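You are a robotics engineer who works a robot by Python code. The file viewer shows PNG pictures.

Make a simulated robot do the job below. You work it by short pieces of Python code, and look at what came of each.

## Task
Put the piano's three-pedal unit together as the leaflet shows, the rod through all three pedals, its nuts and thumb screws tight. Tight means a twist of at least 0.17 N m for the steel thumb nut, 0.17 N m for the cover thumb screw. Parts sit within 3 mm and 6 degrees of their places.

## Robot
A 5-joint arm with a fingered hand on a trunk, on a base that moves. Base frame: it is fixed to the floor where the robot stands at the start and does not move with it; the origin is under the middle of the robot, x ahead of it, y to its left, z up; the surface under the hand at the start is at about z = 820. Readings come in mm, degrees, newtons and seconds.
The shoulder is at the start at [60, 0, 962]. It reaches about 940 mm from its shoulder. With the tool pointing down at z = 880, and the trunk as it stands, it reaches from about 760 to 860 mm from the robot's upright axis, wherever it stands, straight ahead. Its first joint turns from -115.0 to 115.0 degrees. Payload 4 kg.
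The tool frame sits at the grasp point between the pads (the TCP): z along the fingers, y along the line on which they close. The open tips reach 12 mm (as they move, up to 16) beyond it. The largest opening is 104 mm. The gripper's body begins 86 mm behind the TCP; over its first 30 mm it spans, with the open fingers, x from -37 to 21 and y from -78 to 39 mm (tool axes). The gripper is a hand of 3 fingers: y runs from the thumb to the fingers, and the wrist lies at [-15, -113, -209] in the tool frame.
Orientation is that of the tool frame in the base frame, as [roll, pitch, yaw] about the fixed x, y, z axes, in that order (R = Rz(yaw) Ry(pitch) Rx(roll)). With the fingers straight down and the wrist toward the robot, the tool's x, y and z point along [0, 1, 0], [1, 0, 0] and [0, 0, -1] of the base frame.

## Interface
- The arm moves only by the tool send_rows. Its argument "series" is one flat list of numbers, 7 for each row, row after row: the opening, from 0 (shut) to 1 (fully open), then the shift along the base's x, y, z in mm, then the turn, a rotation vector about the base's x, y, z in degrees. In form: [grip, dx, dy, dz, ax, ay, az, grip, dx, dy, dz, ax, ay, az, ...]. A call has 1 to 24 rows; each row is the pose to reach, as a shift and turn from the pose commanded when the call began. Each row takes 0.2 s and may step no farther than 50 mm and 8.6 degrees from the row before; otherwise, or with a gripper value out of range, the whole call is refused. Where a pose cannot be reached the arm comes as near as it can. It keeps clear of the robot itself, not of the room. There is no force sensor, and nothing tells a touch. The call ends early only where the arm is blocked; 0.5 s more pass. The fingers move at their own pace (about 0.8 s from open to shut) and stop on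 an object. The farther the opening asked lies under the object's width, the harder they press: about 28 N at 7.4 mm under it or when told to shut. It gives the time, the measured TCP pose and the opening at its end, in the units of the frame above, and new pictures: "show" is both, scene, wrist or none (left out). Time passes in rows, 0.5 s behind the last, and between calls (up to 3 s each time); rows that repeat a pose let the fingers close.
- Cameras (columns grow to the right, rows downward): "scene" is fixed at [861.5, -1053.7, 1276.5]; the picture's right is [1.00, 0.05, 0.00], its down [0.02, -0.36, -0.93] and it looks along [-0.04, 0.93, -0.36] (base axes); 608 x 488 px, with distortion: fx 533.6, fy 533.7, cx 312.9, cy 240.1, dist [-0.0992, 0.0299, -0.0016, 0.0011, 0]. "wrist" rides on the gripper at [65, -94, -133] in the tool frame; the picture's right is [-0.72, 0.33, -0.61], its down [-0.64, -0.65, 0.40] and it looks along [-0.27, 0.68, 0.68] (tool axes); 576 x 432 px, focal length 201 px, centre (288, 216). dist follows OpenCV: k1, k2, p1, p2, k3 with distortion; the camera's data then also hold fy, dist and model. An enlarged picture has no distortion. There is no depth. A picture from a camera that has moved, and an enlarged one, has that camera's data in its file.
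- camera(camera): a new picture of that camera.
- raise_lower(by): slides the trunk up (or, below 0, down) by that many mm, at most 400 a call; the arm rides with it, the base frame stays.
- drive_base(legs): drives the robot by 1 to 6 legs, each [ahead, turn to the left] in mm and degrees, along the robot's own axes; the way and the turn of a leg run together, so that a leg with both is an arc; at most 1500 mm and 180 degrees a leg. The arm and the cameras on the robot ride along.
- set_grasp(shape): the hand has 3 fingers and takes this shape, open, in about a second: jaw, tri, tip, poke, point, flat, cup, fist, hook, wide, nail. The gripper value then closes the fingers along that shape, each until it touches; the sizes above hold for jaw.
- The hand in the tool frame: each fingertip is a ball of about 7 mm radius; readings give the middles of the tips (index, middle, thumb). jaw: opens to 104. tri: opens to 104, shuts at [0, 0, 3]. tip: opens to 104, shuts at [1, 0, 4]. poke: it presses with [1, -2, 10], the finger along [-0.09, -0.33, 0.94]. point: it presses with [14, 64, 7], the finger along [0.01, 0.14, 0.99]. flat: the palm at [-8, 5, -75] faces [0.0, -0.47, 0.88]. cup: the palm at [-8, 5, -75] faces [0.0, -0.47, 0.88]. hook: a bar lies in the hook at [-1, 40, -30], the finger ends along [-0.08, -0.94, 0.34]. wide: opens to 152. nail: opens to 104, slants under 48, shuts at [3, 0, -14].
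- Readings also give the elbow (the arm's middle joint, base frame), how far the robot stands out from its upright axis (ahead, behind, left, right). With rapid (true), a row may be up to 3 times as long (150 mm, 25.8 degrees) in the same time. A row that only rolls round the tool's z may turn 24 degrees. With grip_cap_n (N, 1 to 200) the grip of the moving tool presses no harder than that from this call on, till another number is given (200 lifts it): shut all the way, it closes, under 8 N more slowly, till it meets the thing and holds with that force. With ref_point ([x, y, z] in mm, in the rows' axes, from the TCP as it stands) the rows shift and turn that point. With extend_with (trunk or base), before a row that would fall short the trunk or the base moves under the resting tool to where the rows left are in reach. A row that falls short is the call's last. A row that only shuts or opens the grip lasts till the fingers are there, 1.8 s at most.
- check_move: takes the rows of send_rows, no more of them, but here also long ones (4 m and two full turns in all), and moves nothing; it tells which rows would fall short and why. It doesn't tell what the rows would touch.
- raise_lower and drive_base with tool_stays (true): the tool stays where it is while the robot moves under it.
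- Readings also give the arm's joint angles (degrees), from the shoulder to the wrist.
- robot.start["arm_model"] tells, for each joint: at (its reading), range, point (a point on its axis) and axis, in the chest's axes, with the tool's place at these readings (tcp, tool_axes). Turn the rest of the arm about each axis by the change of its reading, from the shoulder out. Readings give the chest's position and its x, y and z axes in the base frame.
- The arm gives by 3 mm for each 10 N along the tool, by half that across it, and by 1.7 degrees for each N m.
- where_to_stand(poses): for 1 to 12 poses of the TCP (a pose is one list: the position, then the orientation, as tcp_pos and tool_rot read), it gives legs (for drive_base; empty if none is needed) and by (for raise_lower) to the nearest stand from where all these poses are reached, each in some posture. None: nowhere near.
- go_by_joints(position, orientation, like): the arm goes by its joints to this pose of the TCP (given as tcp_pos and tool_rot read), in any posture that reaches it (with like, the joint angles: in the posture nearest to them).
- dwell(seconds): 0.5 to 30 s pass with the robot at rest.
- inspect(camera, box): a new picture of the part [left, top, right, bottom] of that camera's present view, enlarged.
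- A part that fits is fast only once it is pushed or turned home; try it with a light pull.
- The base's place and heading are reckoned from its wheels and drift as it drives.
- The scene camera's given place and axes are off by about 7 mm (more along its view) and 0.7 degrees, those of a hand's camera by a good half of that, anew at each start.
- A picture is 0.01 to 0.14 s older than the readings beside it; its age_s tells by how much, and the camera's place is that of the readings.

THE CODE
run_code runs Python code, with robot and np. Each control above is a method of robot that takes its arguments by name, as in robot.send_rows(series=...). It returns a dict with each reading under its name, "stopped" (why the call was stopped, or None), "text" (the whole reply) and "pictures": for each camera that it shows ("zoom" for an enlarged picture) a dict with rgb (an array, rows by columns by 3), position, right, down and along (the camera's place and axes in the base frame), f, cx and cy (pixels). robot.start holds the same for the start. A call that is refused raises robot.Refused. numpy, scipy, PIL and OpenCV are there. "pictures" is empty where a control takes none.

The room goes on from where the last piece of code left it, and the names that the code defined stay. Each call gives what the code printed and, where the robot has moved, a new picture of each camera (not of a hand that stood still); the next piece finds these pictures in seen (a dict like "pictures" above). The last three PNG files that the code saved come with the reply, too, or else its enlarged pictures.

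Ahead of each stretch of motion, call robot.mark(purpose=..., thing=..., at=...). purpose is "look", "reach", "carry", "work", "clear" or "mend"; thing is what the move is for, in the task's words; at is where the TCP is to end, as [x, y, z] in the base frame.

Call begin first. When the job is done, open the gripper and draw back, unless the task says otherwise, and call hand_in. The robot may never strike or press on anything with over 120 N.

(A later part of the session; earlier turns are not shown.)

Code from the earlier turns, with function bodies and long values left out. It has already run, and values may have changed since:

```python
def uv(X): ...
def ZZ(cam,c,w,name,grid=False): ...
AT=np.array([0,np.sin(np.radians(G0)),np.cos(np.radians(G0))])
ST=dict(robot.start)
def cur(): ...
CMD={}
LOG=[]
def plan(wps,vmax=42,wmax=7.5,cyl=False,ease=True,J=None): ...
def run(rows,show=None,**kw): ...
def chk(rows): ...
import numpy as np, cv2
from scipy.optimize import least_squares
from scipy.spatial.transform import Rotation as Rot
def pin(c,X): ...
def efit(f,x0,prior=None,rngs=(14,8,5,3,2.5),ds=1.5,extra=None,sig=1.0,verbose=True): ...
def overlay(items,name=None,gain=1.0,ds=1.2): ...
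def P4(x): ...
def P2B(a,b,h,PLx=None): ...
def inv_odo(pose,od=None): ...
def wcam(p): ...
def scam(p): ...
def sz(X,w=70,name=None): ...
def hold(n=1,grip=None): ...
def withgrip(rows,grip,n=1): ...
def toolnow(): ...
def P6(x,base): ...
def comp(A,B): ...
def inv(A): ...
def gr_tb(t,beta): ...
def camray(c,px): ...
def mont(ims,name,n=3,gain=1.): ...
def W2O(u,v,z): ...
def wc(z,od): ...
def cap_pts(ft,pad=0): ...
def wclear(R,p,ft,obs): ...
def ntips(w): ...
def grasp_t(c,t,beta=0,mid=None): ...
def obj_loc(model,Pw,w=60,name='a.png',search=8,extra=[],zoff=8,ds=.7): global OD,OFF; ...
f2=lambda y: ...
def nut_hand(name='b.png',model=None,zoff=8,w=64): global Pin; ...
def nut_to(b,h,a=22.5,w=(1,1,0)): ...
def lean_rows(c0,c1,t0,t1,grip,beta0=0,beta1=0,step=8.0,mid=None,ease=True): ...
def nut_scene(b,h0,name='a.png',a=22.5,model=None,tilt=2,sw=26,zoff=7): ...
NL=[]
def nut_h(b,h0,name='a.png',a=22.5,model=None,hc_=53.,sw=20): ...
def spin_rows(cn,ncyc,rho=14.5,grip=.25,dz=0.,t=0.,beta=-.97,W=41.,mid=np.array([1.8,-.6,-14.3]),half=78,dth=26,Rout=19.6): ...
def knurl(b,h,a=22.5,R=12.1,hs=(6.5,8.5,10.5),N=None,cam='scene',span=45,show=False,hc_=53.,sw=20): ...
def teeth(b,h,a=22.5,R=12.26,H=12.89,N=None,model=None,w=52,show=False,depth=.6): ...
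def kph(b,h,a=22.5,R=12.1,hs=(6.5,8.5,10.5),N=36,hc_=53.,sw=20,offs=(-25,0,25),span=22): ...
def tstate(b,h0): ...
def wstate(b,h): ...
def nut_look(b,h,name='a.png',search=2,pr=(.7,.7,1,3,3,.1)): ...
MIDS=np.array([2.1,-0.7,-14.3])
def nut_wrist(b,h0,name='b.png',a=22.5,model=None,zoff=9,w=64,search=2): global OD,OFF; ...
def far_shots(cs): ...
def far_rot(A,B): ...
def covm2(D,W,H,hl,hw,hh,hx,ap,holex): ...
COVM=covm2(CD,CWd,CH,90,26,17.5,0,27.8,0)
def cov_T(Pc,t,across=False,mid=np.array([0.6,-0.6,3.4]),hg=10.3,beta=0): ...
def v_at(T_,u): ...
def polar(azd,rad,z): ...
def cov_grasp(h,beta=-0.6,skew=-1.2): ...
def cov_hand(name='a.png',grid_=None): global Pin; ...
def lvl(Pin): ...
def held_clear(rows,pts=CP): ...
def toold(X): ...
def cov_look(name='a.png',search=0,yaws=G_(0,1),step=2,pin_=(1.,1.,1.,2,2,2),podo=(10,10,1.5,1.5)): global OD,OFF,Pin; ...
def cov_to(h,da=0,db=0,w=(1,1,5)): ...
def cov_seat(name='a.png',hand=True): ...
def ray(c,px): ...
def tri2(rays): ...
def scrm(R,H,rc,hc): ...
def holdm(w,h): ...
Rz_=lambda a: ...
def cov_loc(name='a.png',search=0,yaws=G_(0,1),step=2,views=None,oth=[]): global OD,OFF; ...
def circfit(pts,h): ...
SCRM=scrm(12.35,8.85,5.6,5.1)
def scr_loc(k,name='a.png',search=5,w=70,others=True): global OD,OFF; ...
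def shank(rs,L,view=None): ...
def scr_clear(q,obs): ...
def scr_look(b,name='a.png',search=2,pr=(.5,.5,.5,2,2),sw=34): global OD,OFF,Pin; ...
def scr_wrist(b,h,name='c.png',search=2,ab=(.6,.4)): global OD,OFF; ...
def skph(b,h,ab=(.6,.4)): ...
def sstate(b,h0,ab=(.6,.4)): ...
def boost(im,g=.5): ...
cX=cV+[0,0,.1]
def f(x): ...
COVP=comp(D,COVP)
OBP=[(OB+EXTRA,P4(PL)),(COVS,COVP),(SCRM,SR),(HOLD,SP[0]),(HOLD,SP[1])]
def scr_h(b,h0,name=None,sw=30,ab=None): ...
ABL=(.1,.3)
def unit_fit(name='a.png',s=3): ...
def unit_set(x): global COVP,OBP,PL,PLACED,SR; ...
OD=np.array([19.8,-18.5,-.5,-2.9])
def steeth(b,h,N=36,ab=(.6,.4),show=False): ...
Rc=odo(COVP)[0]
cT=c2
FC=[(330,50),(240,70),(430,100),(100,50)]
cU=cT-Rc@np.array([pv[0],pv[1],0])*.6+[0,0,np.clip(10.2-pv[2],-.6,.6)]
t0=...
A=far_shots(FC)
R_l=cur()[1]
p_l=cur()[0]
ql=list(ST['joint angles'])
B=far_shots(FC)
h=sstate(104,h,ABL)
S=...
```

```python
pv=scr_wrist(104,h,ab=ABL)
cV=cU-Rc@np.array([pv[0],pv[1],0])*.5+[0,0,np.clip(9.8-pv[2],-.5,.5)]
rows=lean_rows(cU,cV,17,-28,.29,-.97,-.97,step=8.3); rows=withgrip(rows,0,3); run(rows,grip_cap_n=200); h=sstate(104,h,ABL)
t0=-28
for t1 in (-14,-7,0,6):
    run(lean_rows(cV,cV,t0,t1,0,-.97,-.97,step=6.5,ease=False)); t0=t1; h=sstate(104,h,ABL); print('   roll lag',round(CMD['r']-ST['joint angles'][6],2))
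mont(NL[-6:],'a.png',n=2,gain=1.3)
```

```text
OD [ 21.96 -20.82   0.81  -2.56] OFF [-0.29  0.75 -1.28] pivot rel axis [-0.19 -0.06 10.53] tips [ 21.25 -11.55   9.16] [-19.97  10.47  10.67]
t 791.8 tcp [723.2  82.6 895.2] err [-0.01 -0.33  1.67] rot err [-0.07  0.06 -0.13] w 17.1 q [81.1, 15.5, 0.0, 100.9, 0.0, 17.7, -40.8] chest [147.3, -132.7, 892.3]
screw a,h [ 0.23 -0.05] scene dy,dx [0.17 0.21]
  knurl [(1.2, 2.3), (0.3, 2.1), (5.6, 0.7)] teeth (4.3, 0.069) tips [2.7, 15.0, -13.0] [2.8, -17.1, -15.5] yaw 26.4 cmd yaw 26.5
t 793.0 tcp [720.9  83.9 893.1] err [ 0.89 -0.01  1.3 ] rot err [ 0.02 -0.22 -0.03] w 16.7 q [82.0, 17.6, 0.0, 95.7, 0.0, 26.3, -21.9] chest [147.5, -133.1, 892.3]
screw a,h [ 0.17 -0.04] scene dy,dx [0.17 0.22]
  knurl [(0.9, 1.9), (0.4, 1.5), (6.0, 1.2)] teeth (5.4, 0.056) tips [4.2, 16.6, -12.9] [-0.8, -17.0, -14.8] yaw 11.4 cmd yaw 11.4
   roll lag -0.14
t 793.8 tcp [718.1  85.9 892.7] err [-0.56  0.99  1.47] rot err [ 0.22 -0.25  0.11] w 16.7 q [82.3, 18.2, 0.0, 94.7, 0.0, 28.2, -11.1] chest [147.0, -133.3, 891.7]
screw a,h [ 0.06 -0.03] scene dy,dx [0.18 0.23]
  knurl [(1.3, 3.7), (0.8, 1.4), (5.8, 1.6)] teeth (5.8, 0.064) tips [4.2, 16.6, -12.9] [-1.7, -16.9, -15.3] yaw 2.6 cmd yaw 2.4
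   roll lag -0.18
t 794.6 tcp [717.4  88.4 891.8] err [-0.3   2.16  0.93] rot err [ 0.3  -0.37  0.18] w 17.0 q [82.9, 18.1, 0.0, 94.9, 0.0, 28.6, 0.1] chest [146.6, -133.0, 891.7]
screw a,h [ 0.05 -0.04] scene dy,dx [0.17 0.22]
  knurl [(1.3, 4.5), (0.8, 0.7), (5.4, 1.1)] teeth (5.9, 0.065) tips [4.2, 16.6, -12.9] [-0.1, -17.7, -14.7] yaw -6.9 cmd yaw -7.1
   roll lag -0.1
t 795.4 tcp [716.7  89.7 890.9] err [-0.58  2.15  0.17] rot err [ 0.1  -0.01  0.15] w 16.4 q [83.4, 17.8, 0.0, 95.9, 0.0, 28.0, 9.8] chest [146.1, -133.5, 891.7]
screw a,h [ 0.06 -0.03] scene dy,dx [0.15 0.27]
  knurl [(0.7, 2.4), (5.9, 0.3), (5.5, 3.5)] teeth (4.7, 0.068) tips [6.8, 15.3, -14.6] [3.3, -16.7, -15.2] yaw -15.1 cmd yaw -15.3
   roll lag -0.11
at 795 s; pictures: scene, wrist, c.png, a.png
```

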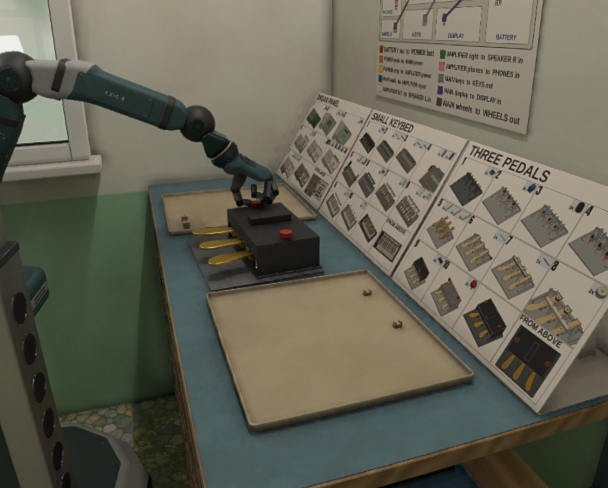

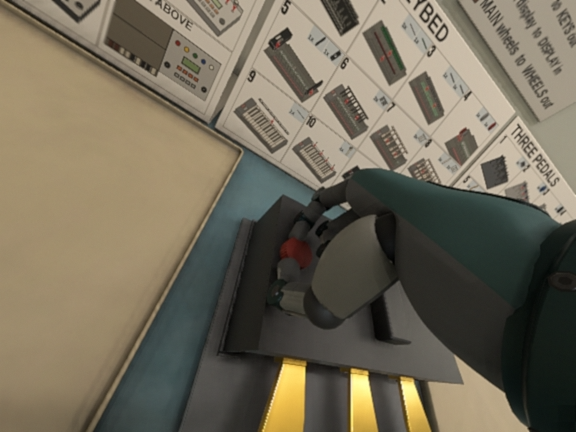

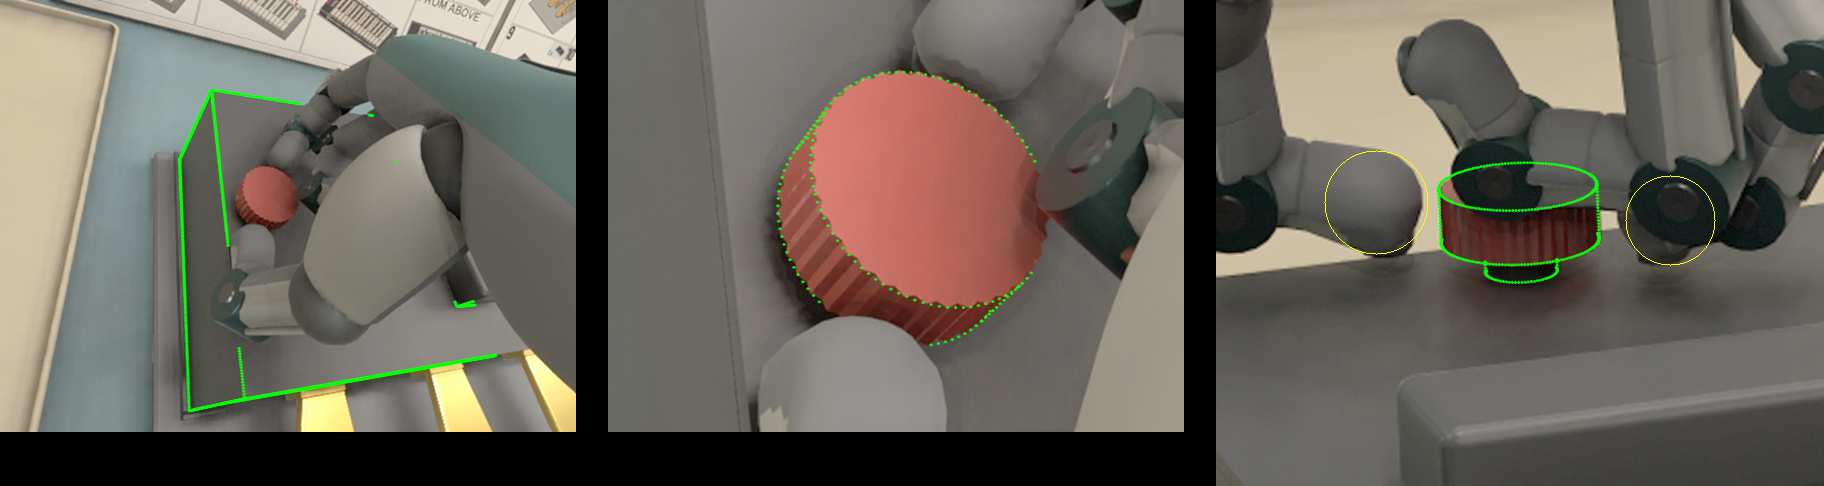

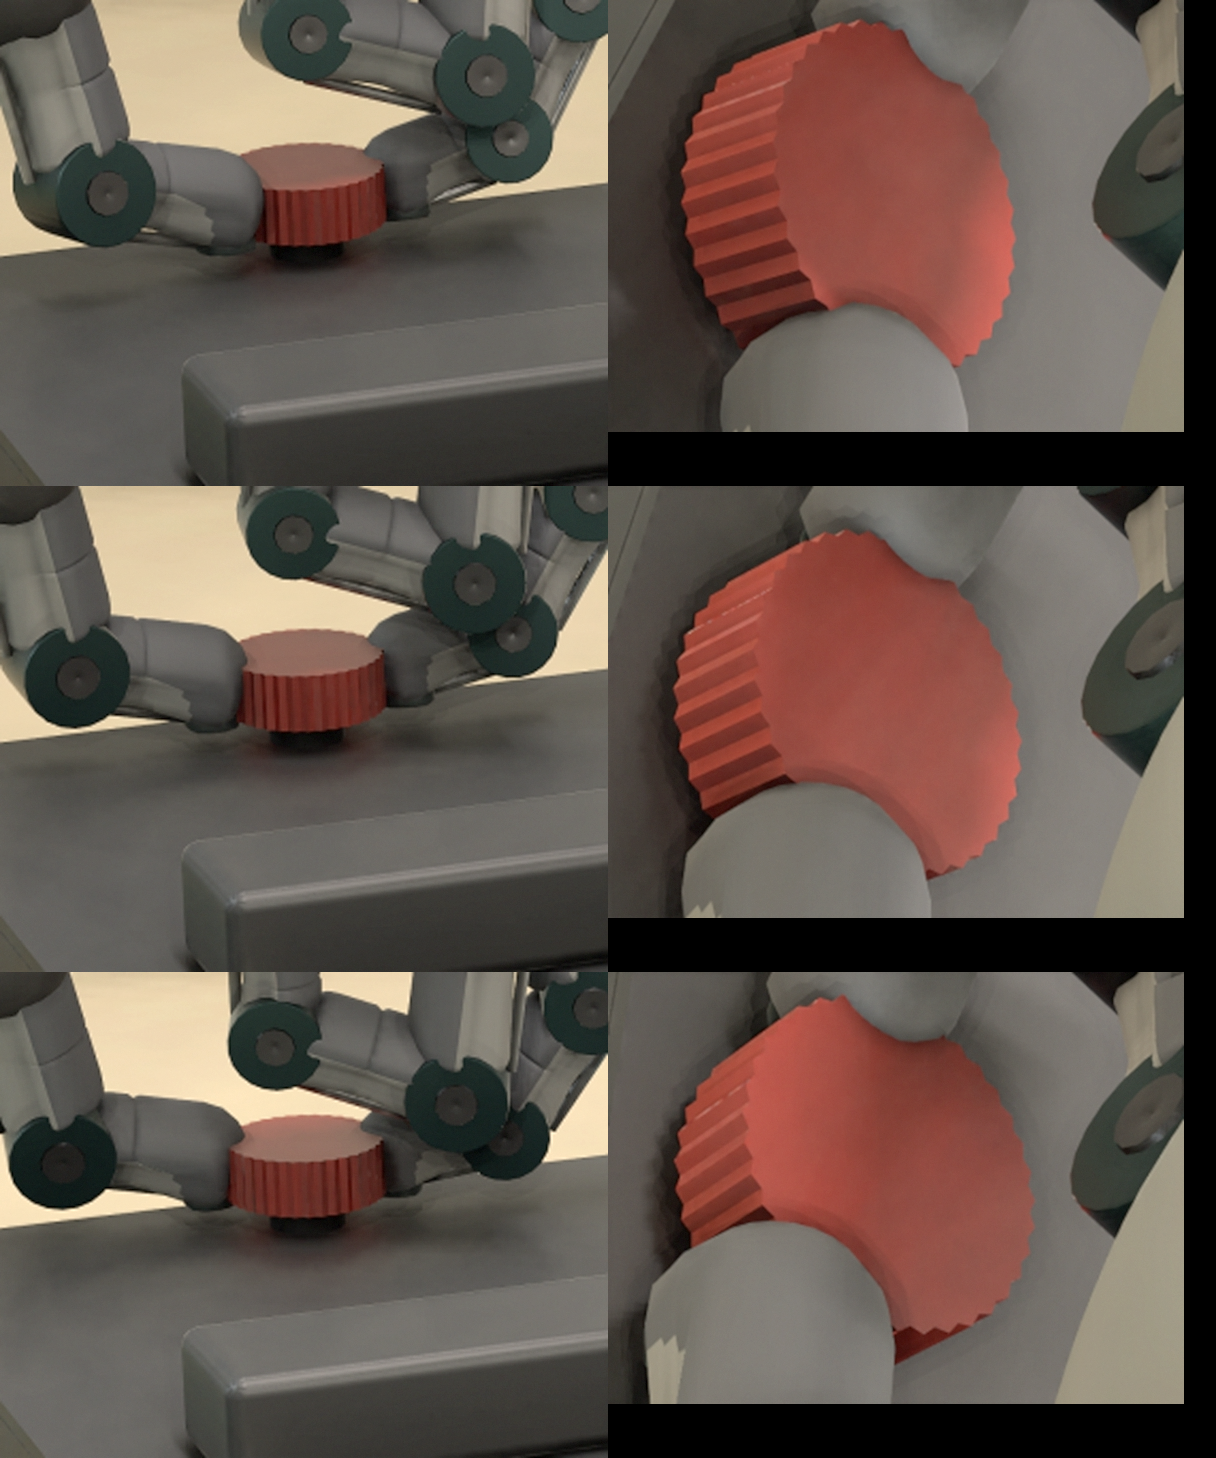

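```python
FC=[(330,50),(260,60),(430,110),(480,140)]
A=far_shots(FC); R_l=cur()[1]; p_l=cur()[0]; ql=list(ST['joint angles'])
robot.mark(purpose='clear',thing='cover thumb screw',at=[float(v) for v in CMD['p']+[0,0,40]])
run(hold(2,.36)); B=far_shots(FC); w=far_rot(A,B); h=sstate(104,h,ABL)
print('by readings',np.degrees(Rot.from_matrix(R_l@cur()[1].T).as_rotvec()),p_l-cur()[0],np.array(ql)-ST['joint angles'],'roll axis',CMD['R']@AT,'pinch axis',CMD['R'][:,1])
mont([a['rgb'] for a in A]+[a['rgb'] for a in B],'a.png',n=4); mont(NL[-2:],'b.png',gain=1.3)
```

```text
t 796.7 tcp [716.3  87.8 891.5] err [-0.98  0.25  0.77] rot err [0.19 0.1  0.06] w 38.3 q [83.5, 17.7, 0.0, 95.8, 0.0, 28.1, 9.8] chest [146.1, -133.6, 891.7]
  shift px [-12.07 -10.34] 40 dir [ 0.62 -0.37 -0.69]
  shift px [-13.36  -9.74] 37 dir [ 0.62 -0.37 -0.69]
  shift px [-9.19 -8.68] 39 dir [ 0.62 -0.37 -0.69]
  shift px [-8.73 -9.2 ] 40 dir [ 0.62 -0.37 -0.69]
hand was turned by (deg, base axes) [0.01 0.02 0.47]
screw a,h [0.07 0.03] scene dy,dx [0.06 0.3 ]
  knurl [(0.4, 2.0), (5.5, 0.7), (5.2, 2.9)] teeth (4.2, 0.064) tips [1.7, 26.3, -14.5] [2.1, -26.7, -15.1] yaw -15.2 cmd yaw -15.3
by readings [-0.09 -0.11  0.09] [ 0.4  1.9 -0.6] [-0.1  0.1  0.   0.1  0.  -0.1  0. ] roll axis [ 0.6   0.15 -0.78] pinch axis [0.99 0.1  0.02]
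at 797 s; pictures: scene, wrist, b.png
```

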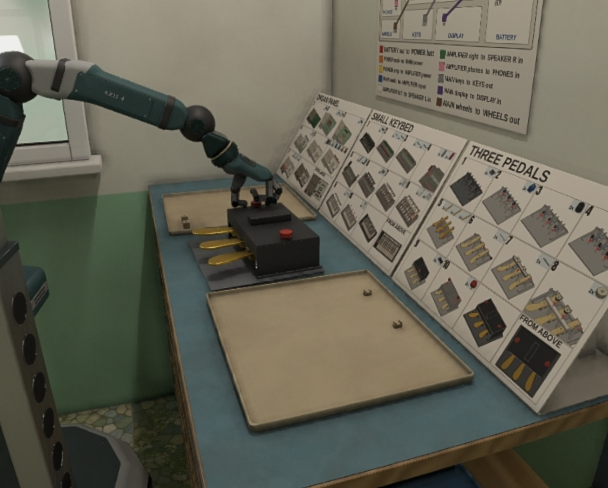

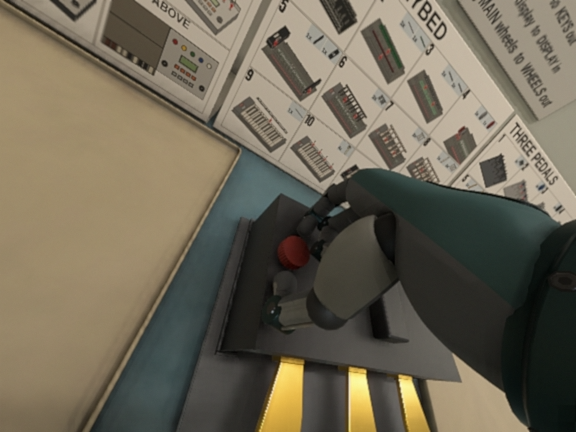

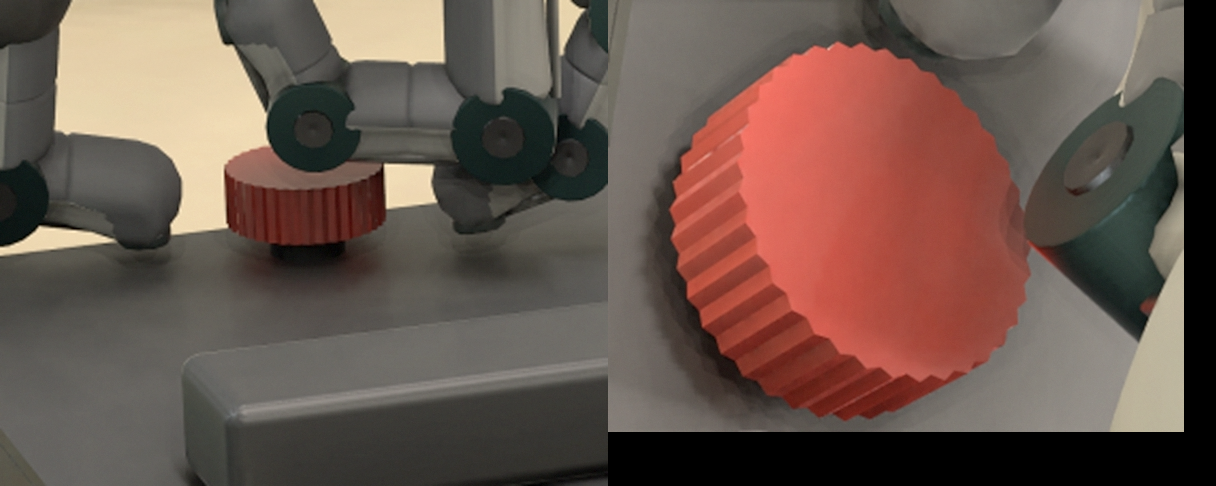

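```python
Wp=robot.camera(camera='wrist')['pictures']['wrist']; Sp_=robot.camera(camera='scene')['pictures']['scene']
zsL=[ZZ('scene',c,120,None) for c in ((370,190),(330,140),(470,260))]
zwL=[ZZ('wrist',c,200,None) for c in ((330,90),(470,130))]
mont([z['rgb'] for z in zsL+zwL],'a.png',n=3)
print([(round(wcam(z)['f']),) for z in A])
```

```text
[(1274,), (1274,), (1274,), (1274,)]
at 797 s; pictures: a.png
```

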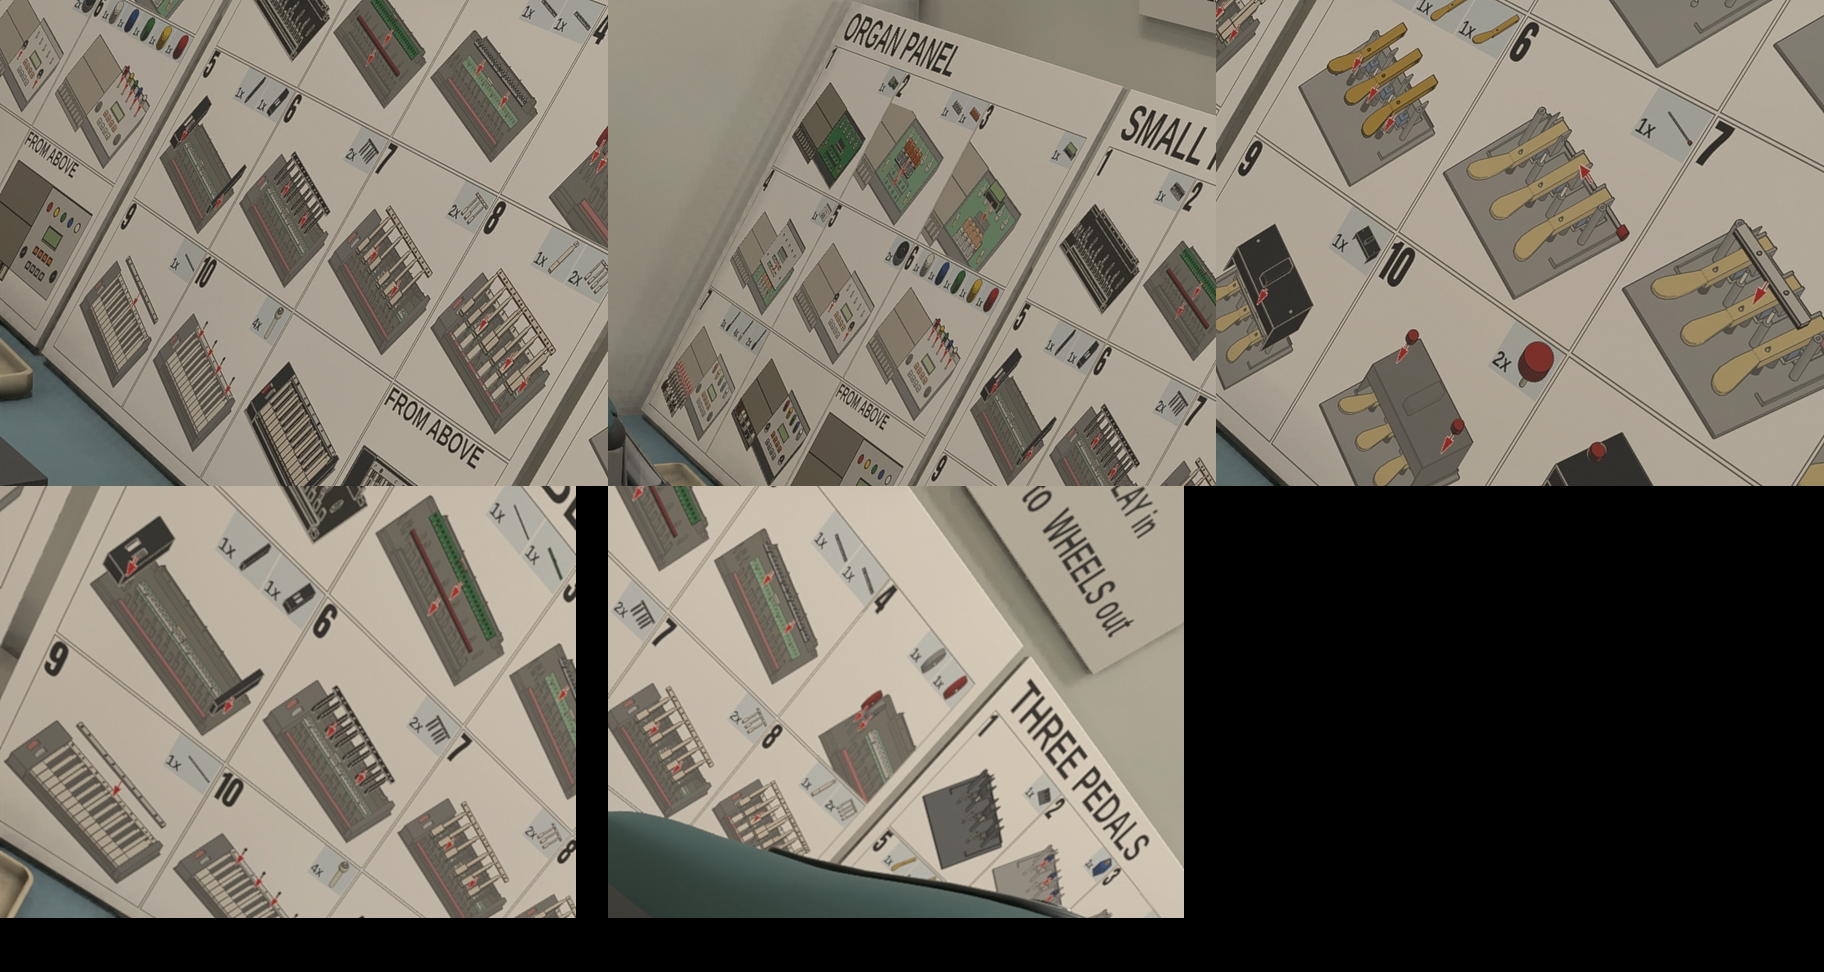

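```python
cS=scam(zsL[0]); cW0,cW1=[wc(z,OD) for z in zwL]
Xs=[]
for ps,c,pw in (((287,88),cW0,(325,106)),((197,253),cW0,(226,282)),((391,141),cW0,(462,249)),((490,199),cW1,(164,232))):
    X,e=tri2([camray(cS,ps),camray(c,pw)]); Xs.append(X); print(uv(X),np.round(e,1))
Xs=np.array(Xs); c0=Xs.mean(0); nL=np.linalg.svd(Xs-c0)[2][2]; print(uv(nL),(Xs-c0)@nL)
def spring(A,B,pts0=None):
    P=[];D1=[];ca=None
    for a,b in zip(A,B):
        ga,gb=[cv2.GaussianBlur(cv2.cvtColor(x['rgb'],cv2.COLOR_RGB2GRAY),(0,0),1.2) for x in (a,b)]
        pts=cv2.goodFeaturesToTrack(ga,150,.03,10)
        q,st,_=cv2.calcOpticalFlowPyrLK(ga,gb,pts,None,winSize=(31,31),maxLevel=3,criteria=(3,50,.001)); ok=st[:,0]==1; ca=wc(a,OD)
        for u_,v_ in zip(pts[ok,0],q[ok,0]):
            if min(u_[0],u_[1],576-u_[0],432-u_[1])<30 or a['rgb'][int(u_[1]),int(u_[0])].max()<25: continue
            if np.linalg.norm(u_-v_)<2: continue
            o,d=camray(ca,u_); s=((c0-o)@nL)/(d@nL); X=o+s*d
            if X[2]>1100 or X[2]<825: continue
            P.append(X); dd=camray(ca,v_)[1]; D1.append(dd/np.linalg.norm(dd))
    P,D1=np.array(P),np.array(D1); o=ca['o']; tcp=inv_odo(toolnow())[1]; print(len(P),'depth',np.percentile(np.linalg.norm(P-o,axis=1),[0,25,50,75,100]))
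    def res(x):
        Rr=Rot.from_rotvec(np.radians(x[:3])); ob=tcp+Rr.apply(o-tcp)+x[3:]; d=Rr.inv().apply(P-ob); d/=np.linalg.norm(d,axis=1)[:,None]; return (d-D1).ravel()*57.3
    s=least_squares(res,np.zeros(6),loss='soft_l1',f_scale=.01); sg=np.median(abs(s.fun))*1.5; sd=sg*np.sqrt(np.diag(np.linalg.inv(s.jac.T@s.jac)))
    print('load turned the hand by',-s.x[:3].round(3),'shifted by',-s.x[3:],'sd',sd.round(3),'res',round(sg,4)); return -s.x
w6=spring(A,B)
```

```text
[ 955.23 -138.59  982.82] [1.3 1.3]
[ 909.53 -140.6   906.48] [0.7 0.7]
[ 957.69 -244.17  980.46] [2.6 2.6]
[ 955.87 -339.39  980.16] [1.2 1.2]
[-0.85 -0.01  0.52] [ 0.73 -0.   -1.54  0.81]
367 depth [331.91 346.27 409.59 498.87 631.65]
load turned the hand by [ 0.02 -0.06  0.24] shifted by [-0.34  2.02 -0.48] sd [0.   0.01 0.   0.02 0.01 0.04] res 0.0047
at 797 s; pictures: none, as the robot has not moved
```

```python
Wc=wcam(Wp); Tn=toolnow(); camT=comp(inv(Tn),(Wc['R'],Wc['o'])); fW=Wc['f']; print(fW,Wc['cx'],Wc['cy'])
def spring4(c,t,FCs,sh,name):
    p,g_,r_,R=grasp_t(c,t,-.97,MIDS); Tt=inv_odo((R,p)); Cc=comp(Tt,camT); o=Cc[1]; P=[];Q=[]
    for px,s in zip(FCs,sh):
        if s is None: continue
        d=Cc[0]@np.array([(px[0]-Wc['cx'])/fW,(px[1]-Wc['cy'])/fW,1]); k=((c0-o)@nL)/(d@nL); P.append(o+k*d); Q.append(np.array(px)+np.array(s)*fW/1274)
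    P,Q=np.array(P),np.array(Q); pc=Tt[1]+Tt[0]@MIDS
    def res(x):
        Rr=Rot.from_rotvec(np.radians(x[:3])).as_matrix(); ob=pc+Rr@(o-pc)+x[3:]; cc=dict(R=Rr@Cc[0],o=ob,f=fW,cx=Wc['cx'],cy=Wc['cy']); return np.r_[(pin(cc,P)-Q).ravel()*6.34/.3,x[3:]/2]
    s=least_squares(res,np.zeros(6)); sd=np.sqrt(np.diag(np.linalg.inv(s.jac.T@s.jac))); w=-s.x
    print(name,'depth',np.linalg.norm(P-o,axis=1).round(),'z',P[:,2].round(),'\n   rot',w[:3],'shift',w[3:],'sd',sd,'roll',round(w[:3]@(Tt[0]@AT),2),'shift tool',Tt[0].T@w[3:])
F1=[(330,50),(240,70),(430,100),(100,50)]
spring4(cT,16,F1,[(0.38,-11.05),(-2.38,-7.53),(4.28,-13.36),(-8.1,-0.77)],'L1')
spring4(cU,17,F1,[(-2.79,-14.82),(-6.48,-13.35),(1.4,-15.91),(-13.4,-8.59)],'L2')
spring4(cV,6,FC,[(-12.07,-10.34),(-13.36,-9.74),(-9.19,-8.68),(-8.73,-9.2)],'L3')
spring4(cX,15,[(330,60),(200,100),(420,110),(80,100)],[(-25.2,-35.11),(-24.39,-11.),(-11.69,-39.38),(-5.25,15.94)],'R5')
F2=[(330,70),(200,100),(460,60),(80,100)]
spring4(cX,25,F2,[(-5.74,-.35),(-6.72,1.97),None,(-10.14,5.12)],'R4')
spring4(cX,26,F2,[(-13.39,4.15),(-11.27,6.38),None,(-11.9,10.81)],'R3')
```

```text
200.6 288.0 216.0
L1 depth [377. 334. 491. 356.] z [988. 928. 995. 896.] 
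   rot [-0.27 -0.12  0.32] shift [-0.11 -0.95  1.45] sd [0.09 0.16 0.04 0.18 0.15 0.84] roll -0.43 shift tool [-0.52 -0.02 -1.66]
L2 depth [380. 336. 498. 356.] z [989. 931. 993. 902.] 
   rot [-0.26 -0.02  0.26] shift [0.16 0.41 2.19] sd [0.09 0.16 0.04 0.18 0.15 0.84] roll -0.37 shift tool [ 1.05  0.15 -1.97]
L3 depth [361. 339. 444. 534.] z [ 975.  920. 1006. 1027.] 
   rot [-0.08  0.13  0.21] shift [-0.66  2.09  0.59] sd [0.14 0.26 0.06 0.49 0.29 1.41] roll -0.19 shift tool [ 2.22 -0.33 -0.36]
R5 depth [393. 300. 611. 300.] z [975. 895. 965. 875.] 
   rot [-0.17 -2.49  1.08] shift [  6.56   1.79 -11.23] sd [0.06 0.13 0.02 0.08 0.11 0.63] roll -0.87 shift tool [ 0.96  5.3  11.98]
R4 depth [453. 314. 303.] z [966. 920. 917.] 
   rot [-0.17  0.24  0.17] shift [-0.5   0.54  0.74] sd [0.22 0.41 0.09 0.29 0.33 1.88] roll -0.25 shift tool [ 0.5  -0.69 -0.6 ]
R3 depth [460. 316. 304.] z [966. 922. 921.] 
   rot [-0.28  0.63  0.25] shift [0.32 1.17 1.08] sd [0.21 0.4  0.09 0.29 0.31 1.87] roll -0.39 shift tool [ 1.52 -0.34 -0.47]
at 797 s; pictures: none, as the robot has not moved
```

```python
SL=comp(COVP,(np.eye(3),np.array([.1,104.3,67.8]))); OBF=OBP+[(SCRM,SL)]
g0,r0=CMD['g'],CMD['r']; pe=W2O(560,-165,1010)
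robot.mark(purpose='clear',thing='three-pedal unit',at=[float(v) for v in pe])
rows=plan([(CMD['p']+[0,0,28],g0,r0,.4),(W2O(640,-155,972),g0,r0-4,.8),(pe,g0+2,r0-8,1.0)],vmax=36); print(len(rows),chk(rows),[wclear(q[2],q[1],ntips(q[0]*100),OBF)[0] for q in rows])
run(rows); print(ST['fingertips'],ST['width'])
xPL=unit_fit('a.png',s=2)
print(scr_h(-104,-.2),skph(-104,-.3)); print(scr_h(104,0,ab=ABL),skph(104,0,ABL))
zf=[sz(P2B(0,0,30),170),ZZ('scene',(490,330),130,None),ZZ('wrist',(330,300),330,None),ZZ('scene',(300,290),400,None)]
mont([z['rgb'] for z in zf],'b.png',n=2,gain=1.2)
```

```text
7 ['every row is in reach'] [9.8, 38.0, 61.6, 82.0, 99.7, 113.9, 121.1]
t 798.6 tcp [ 611.5   36.5 1011.2] err [-1.23  0.32  0.39] rot err [ 0.21 -0.   -0.2 ] w 89.9 q [85.9, -5.7, 0.0, 105.0, 0.0, 40.3, 2.0] chest [146.0, -133.6, 891.7]
[[0.1, 58.6, 1.3], [-8.5, -4.1, -47.5], [-0.2, -59.1, 1.2]] 89.9
fit [(160, 0.34), (93, 1.01), (640, 0.53), (102, 0.42), (102, 0.25), (14, 0.94), (22, 0.66), (72, 1.12)] sd [0.04 0.09 0.03 0.02]
plate [683.09 -10.21 828.08  24.1 ] [ 0.26 -0.45 -0.01 -0.02] [ 0.06 -0.51 -0.01]
screw a,h [0.68 0.05] scene dy,dx [0.34 0.07]
0.04763906648455524 [(9.4, 2.5), (9.4, 0.9), (4.1, 0.7)]
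screw a,h [ 0.16 -0.01] scene dy,dx [0.05 0.2 ]
-0.011824012814592852 [(0.6, 1.3), (0.3, 0.5), (5.4, 1.1)]
at 804 s; pictures: scene, wrist, a.png, b.png
```

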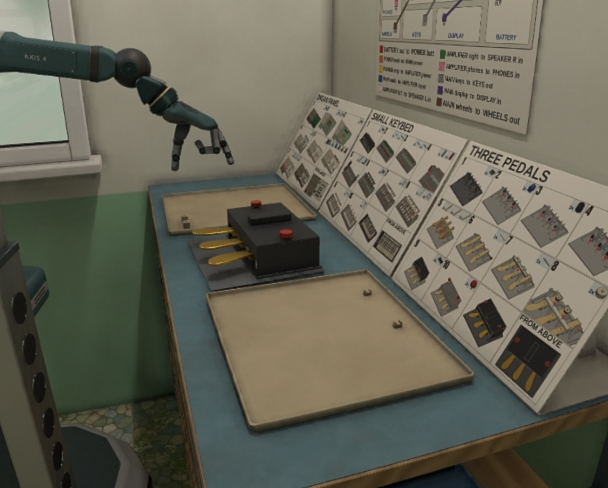

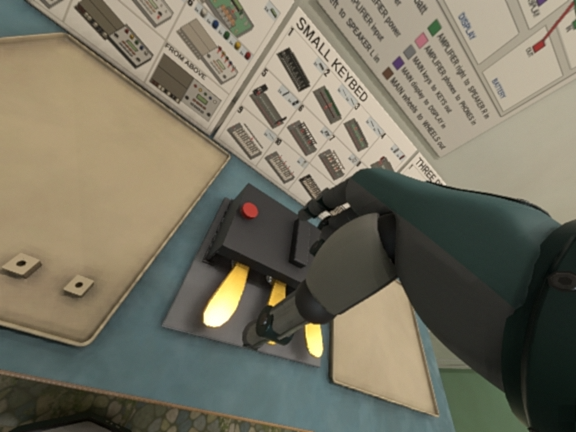

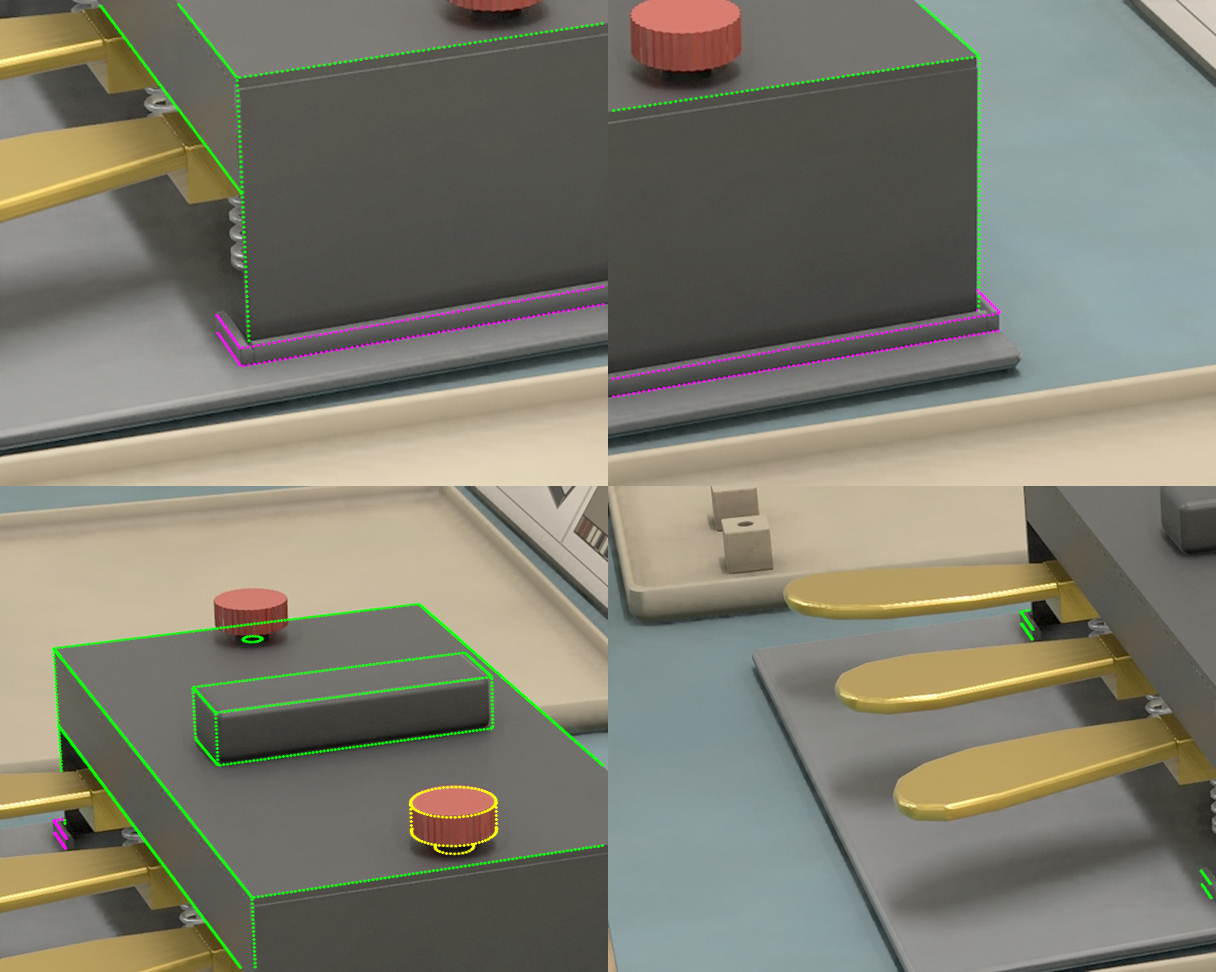

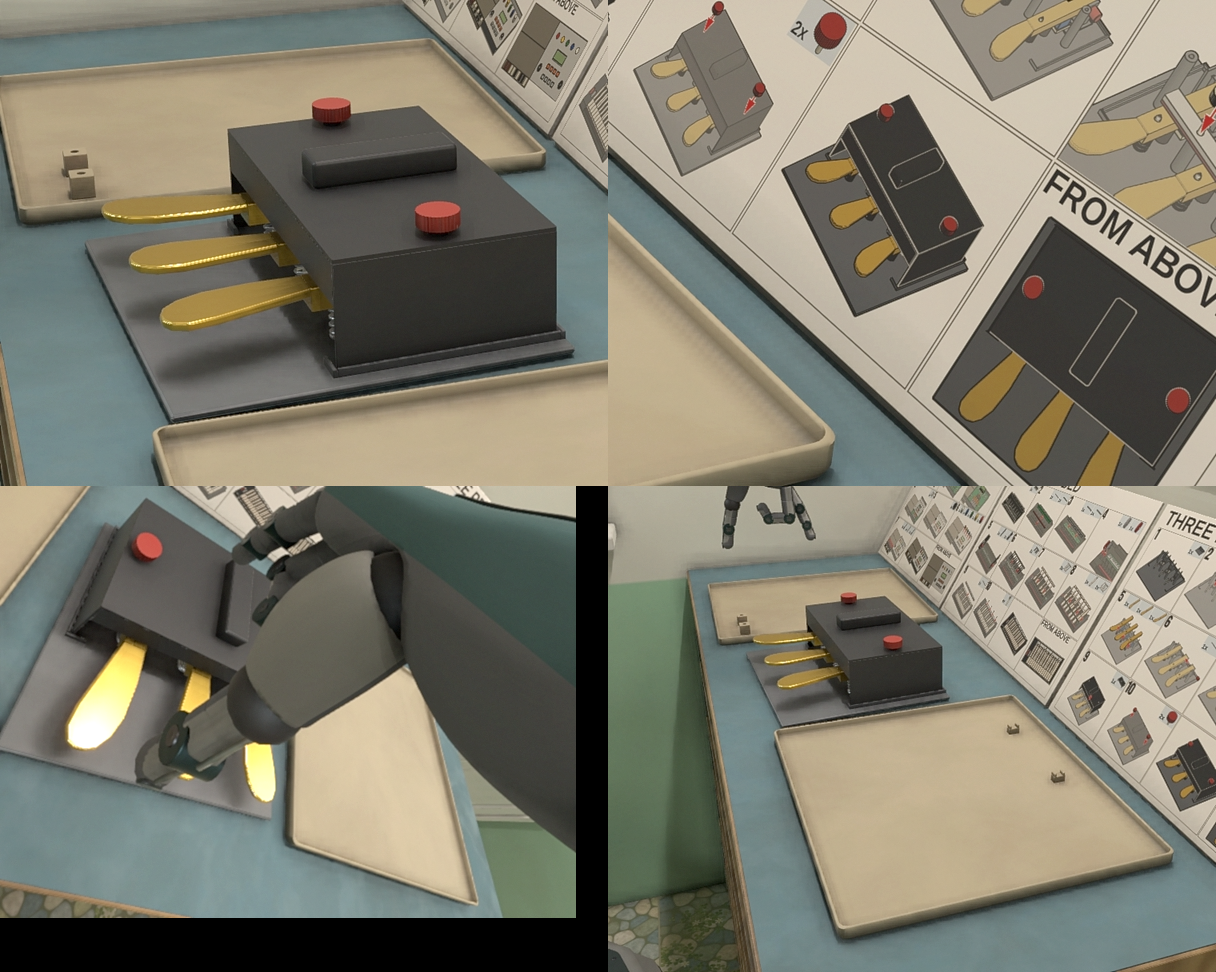

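```python
now=NL[-2].astype(float); idx=sorted(range(max(0,len(NL)-80),len(NL)-2),key=lambda i:np.abs(NL[i].astype(float)-now).mean() if NL[i].shape==now.shape else 1e9)[0]; print(idx,len(NL))
COV0=comp(P4(np.array([685.89,-9.21,828.09,24.06])),P6(np.r_[47.35,.7,-.3,0,0,0],(np.eye(3),np.zeros(3))))
Ps=comp(COV0,(np.eye(3),np.array([.6,-103.6,67.4]))); z=dict(sz(Ps[1]+[0,0,2.4],30)); z['rgb']=NL[idx]; z['cache']={}; c=scam(z); c['cache']={}
def f(x):
    sh=lambda P:(P[0],P[1]+c['R'][:,1]*x[2]+c['R'][:,0]*x[3]); Hs=sh(comp(Ps,P6(np.r_[x[0],0,x[1],0,0,0],(np.eye(3),np.zeros(3)))))
    return [(c,SCRM,Hs,[]),(c,COVM,sh(COV0),[(SCRM,Hs)])]
x=efit(f,np.array([0,.2,.25,0]),prior=np.array([1,3,.5,.3]),rngs=(8,5,3),ds=.3); print('then: a,h',.6+x[0],-.4+x[1],x[2:])
mont([overlay(f(x),ds=.5)[0],NL[-2],NL[-1]],'a.png',gain=1.3)
```

```text
155 209
fit [(502, 0.51), (560, 0.69)] sd [0.06 0.03 0.02 0.05]
then: a,h 0.3282733141343502 0.051554600858390476 [0.52 0.22]
at 806 s; pictures: a.png
```

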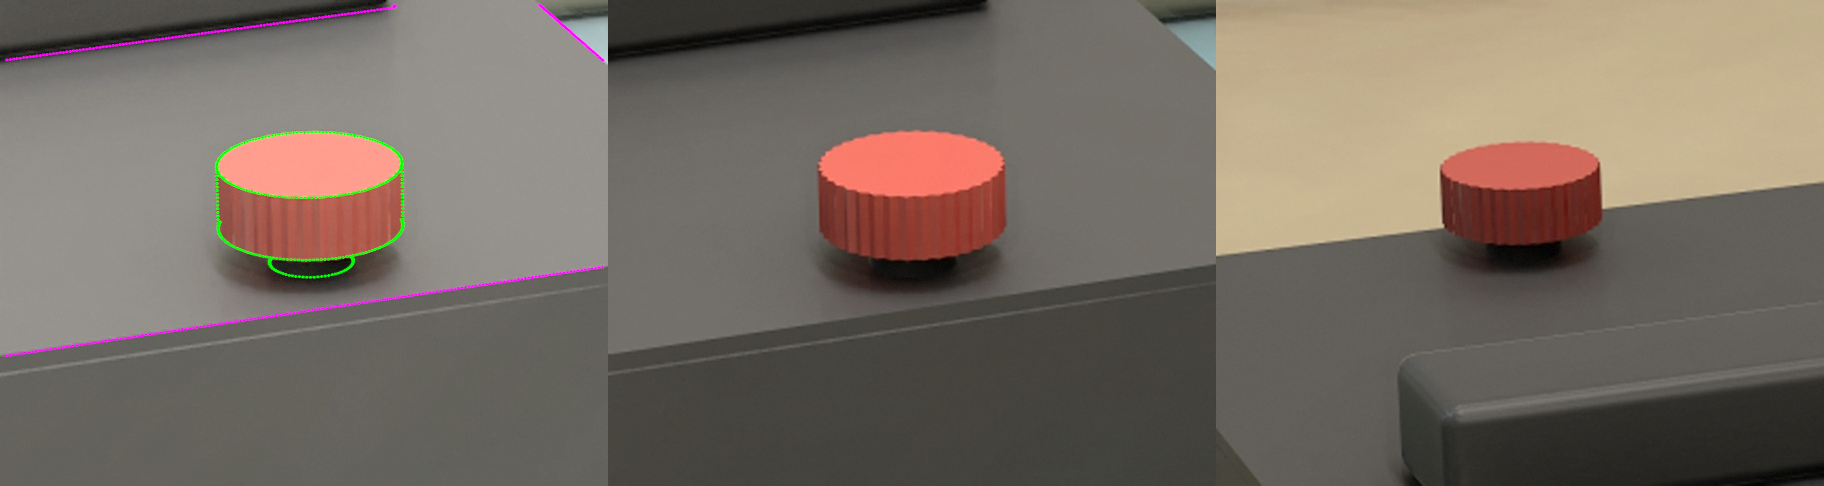

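Request:
hand_in()

```text
Handed in.
```

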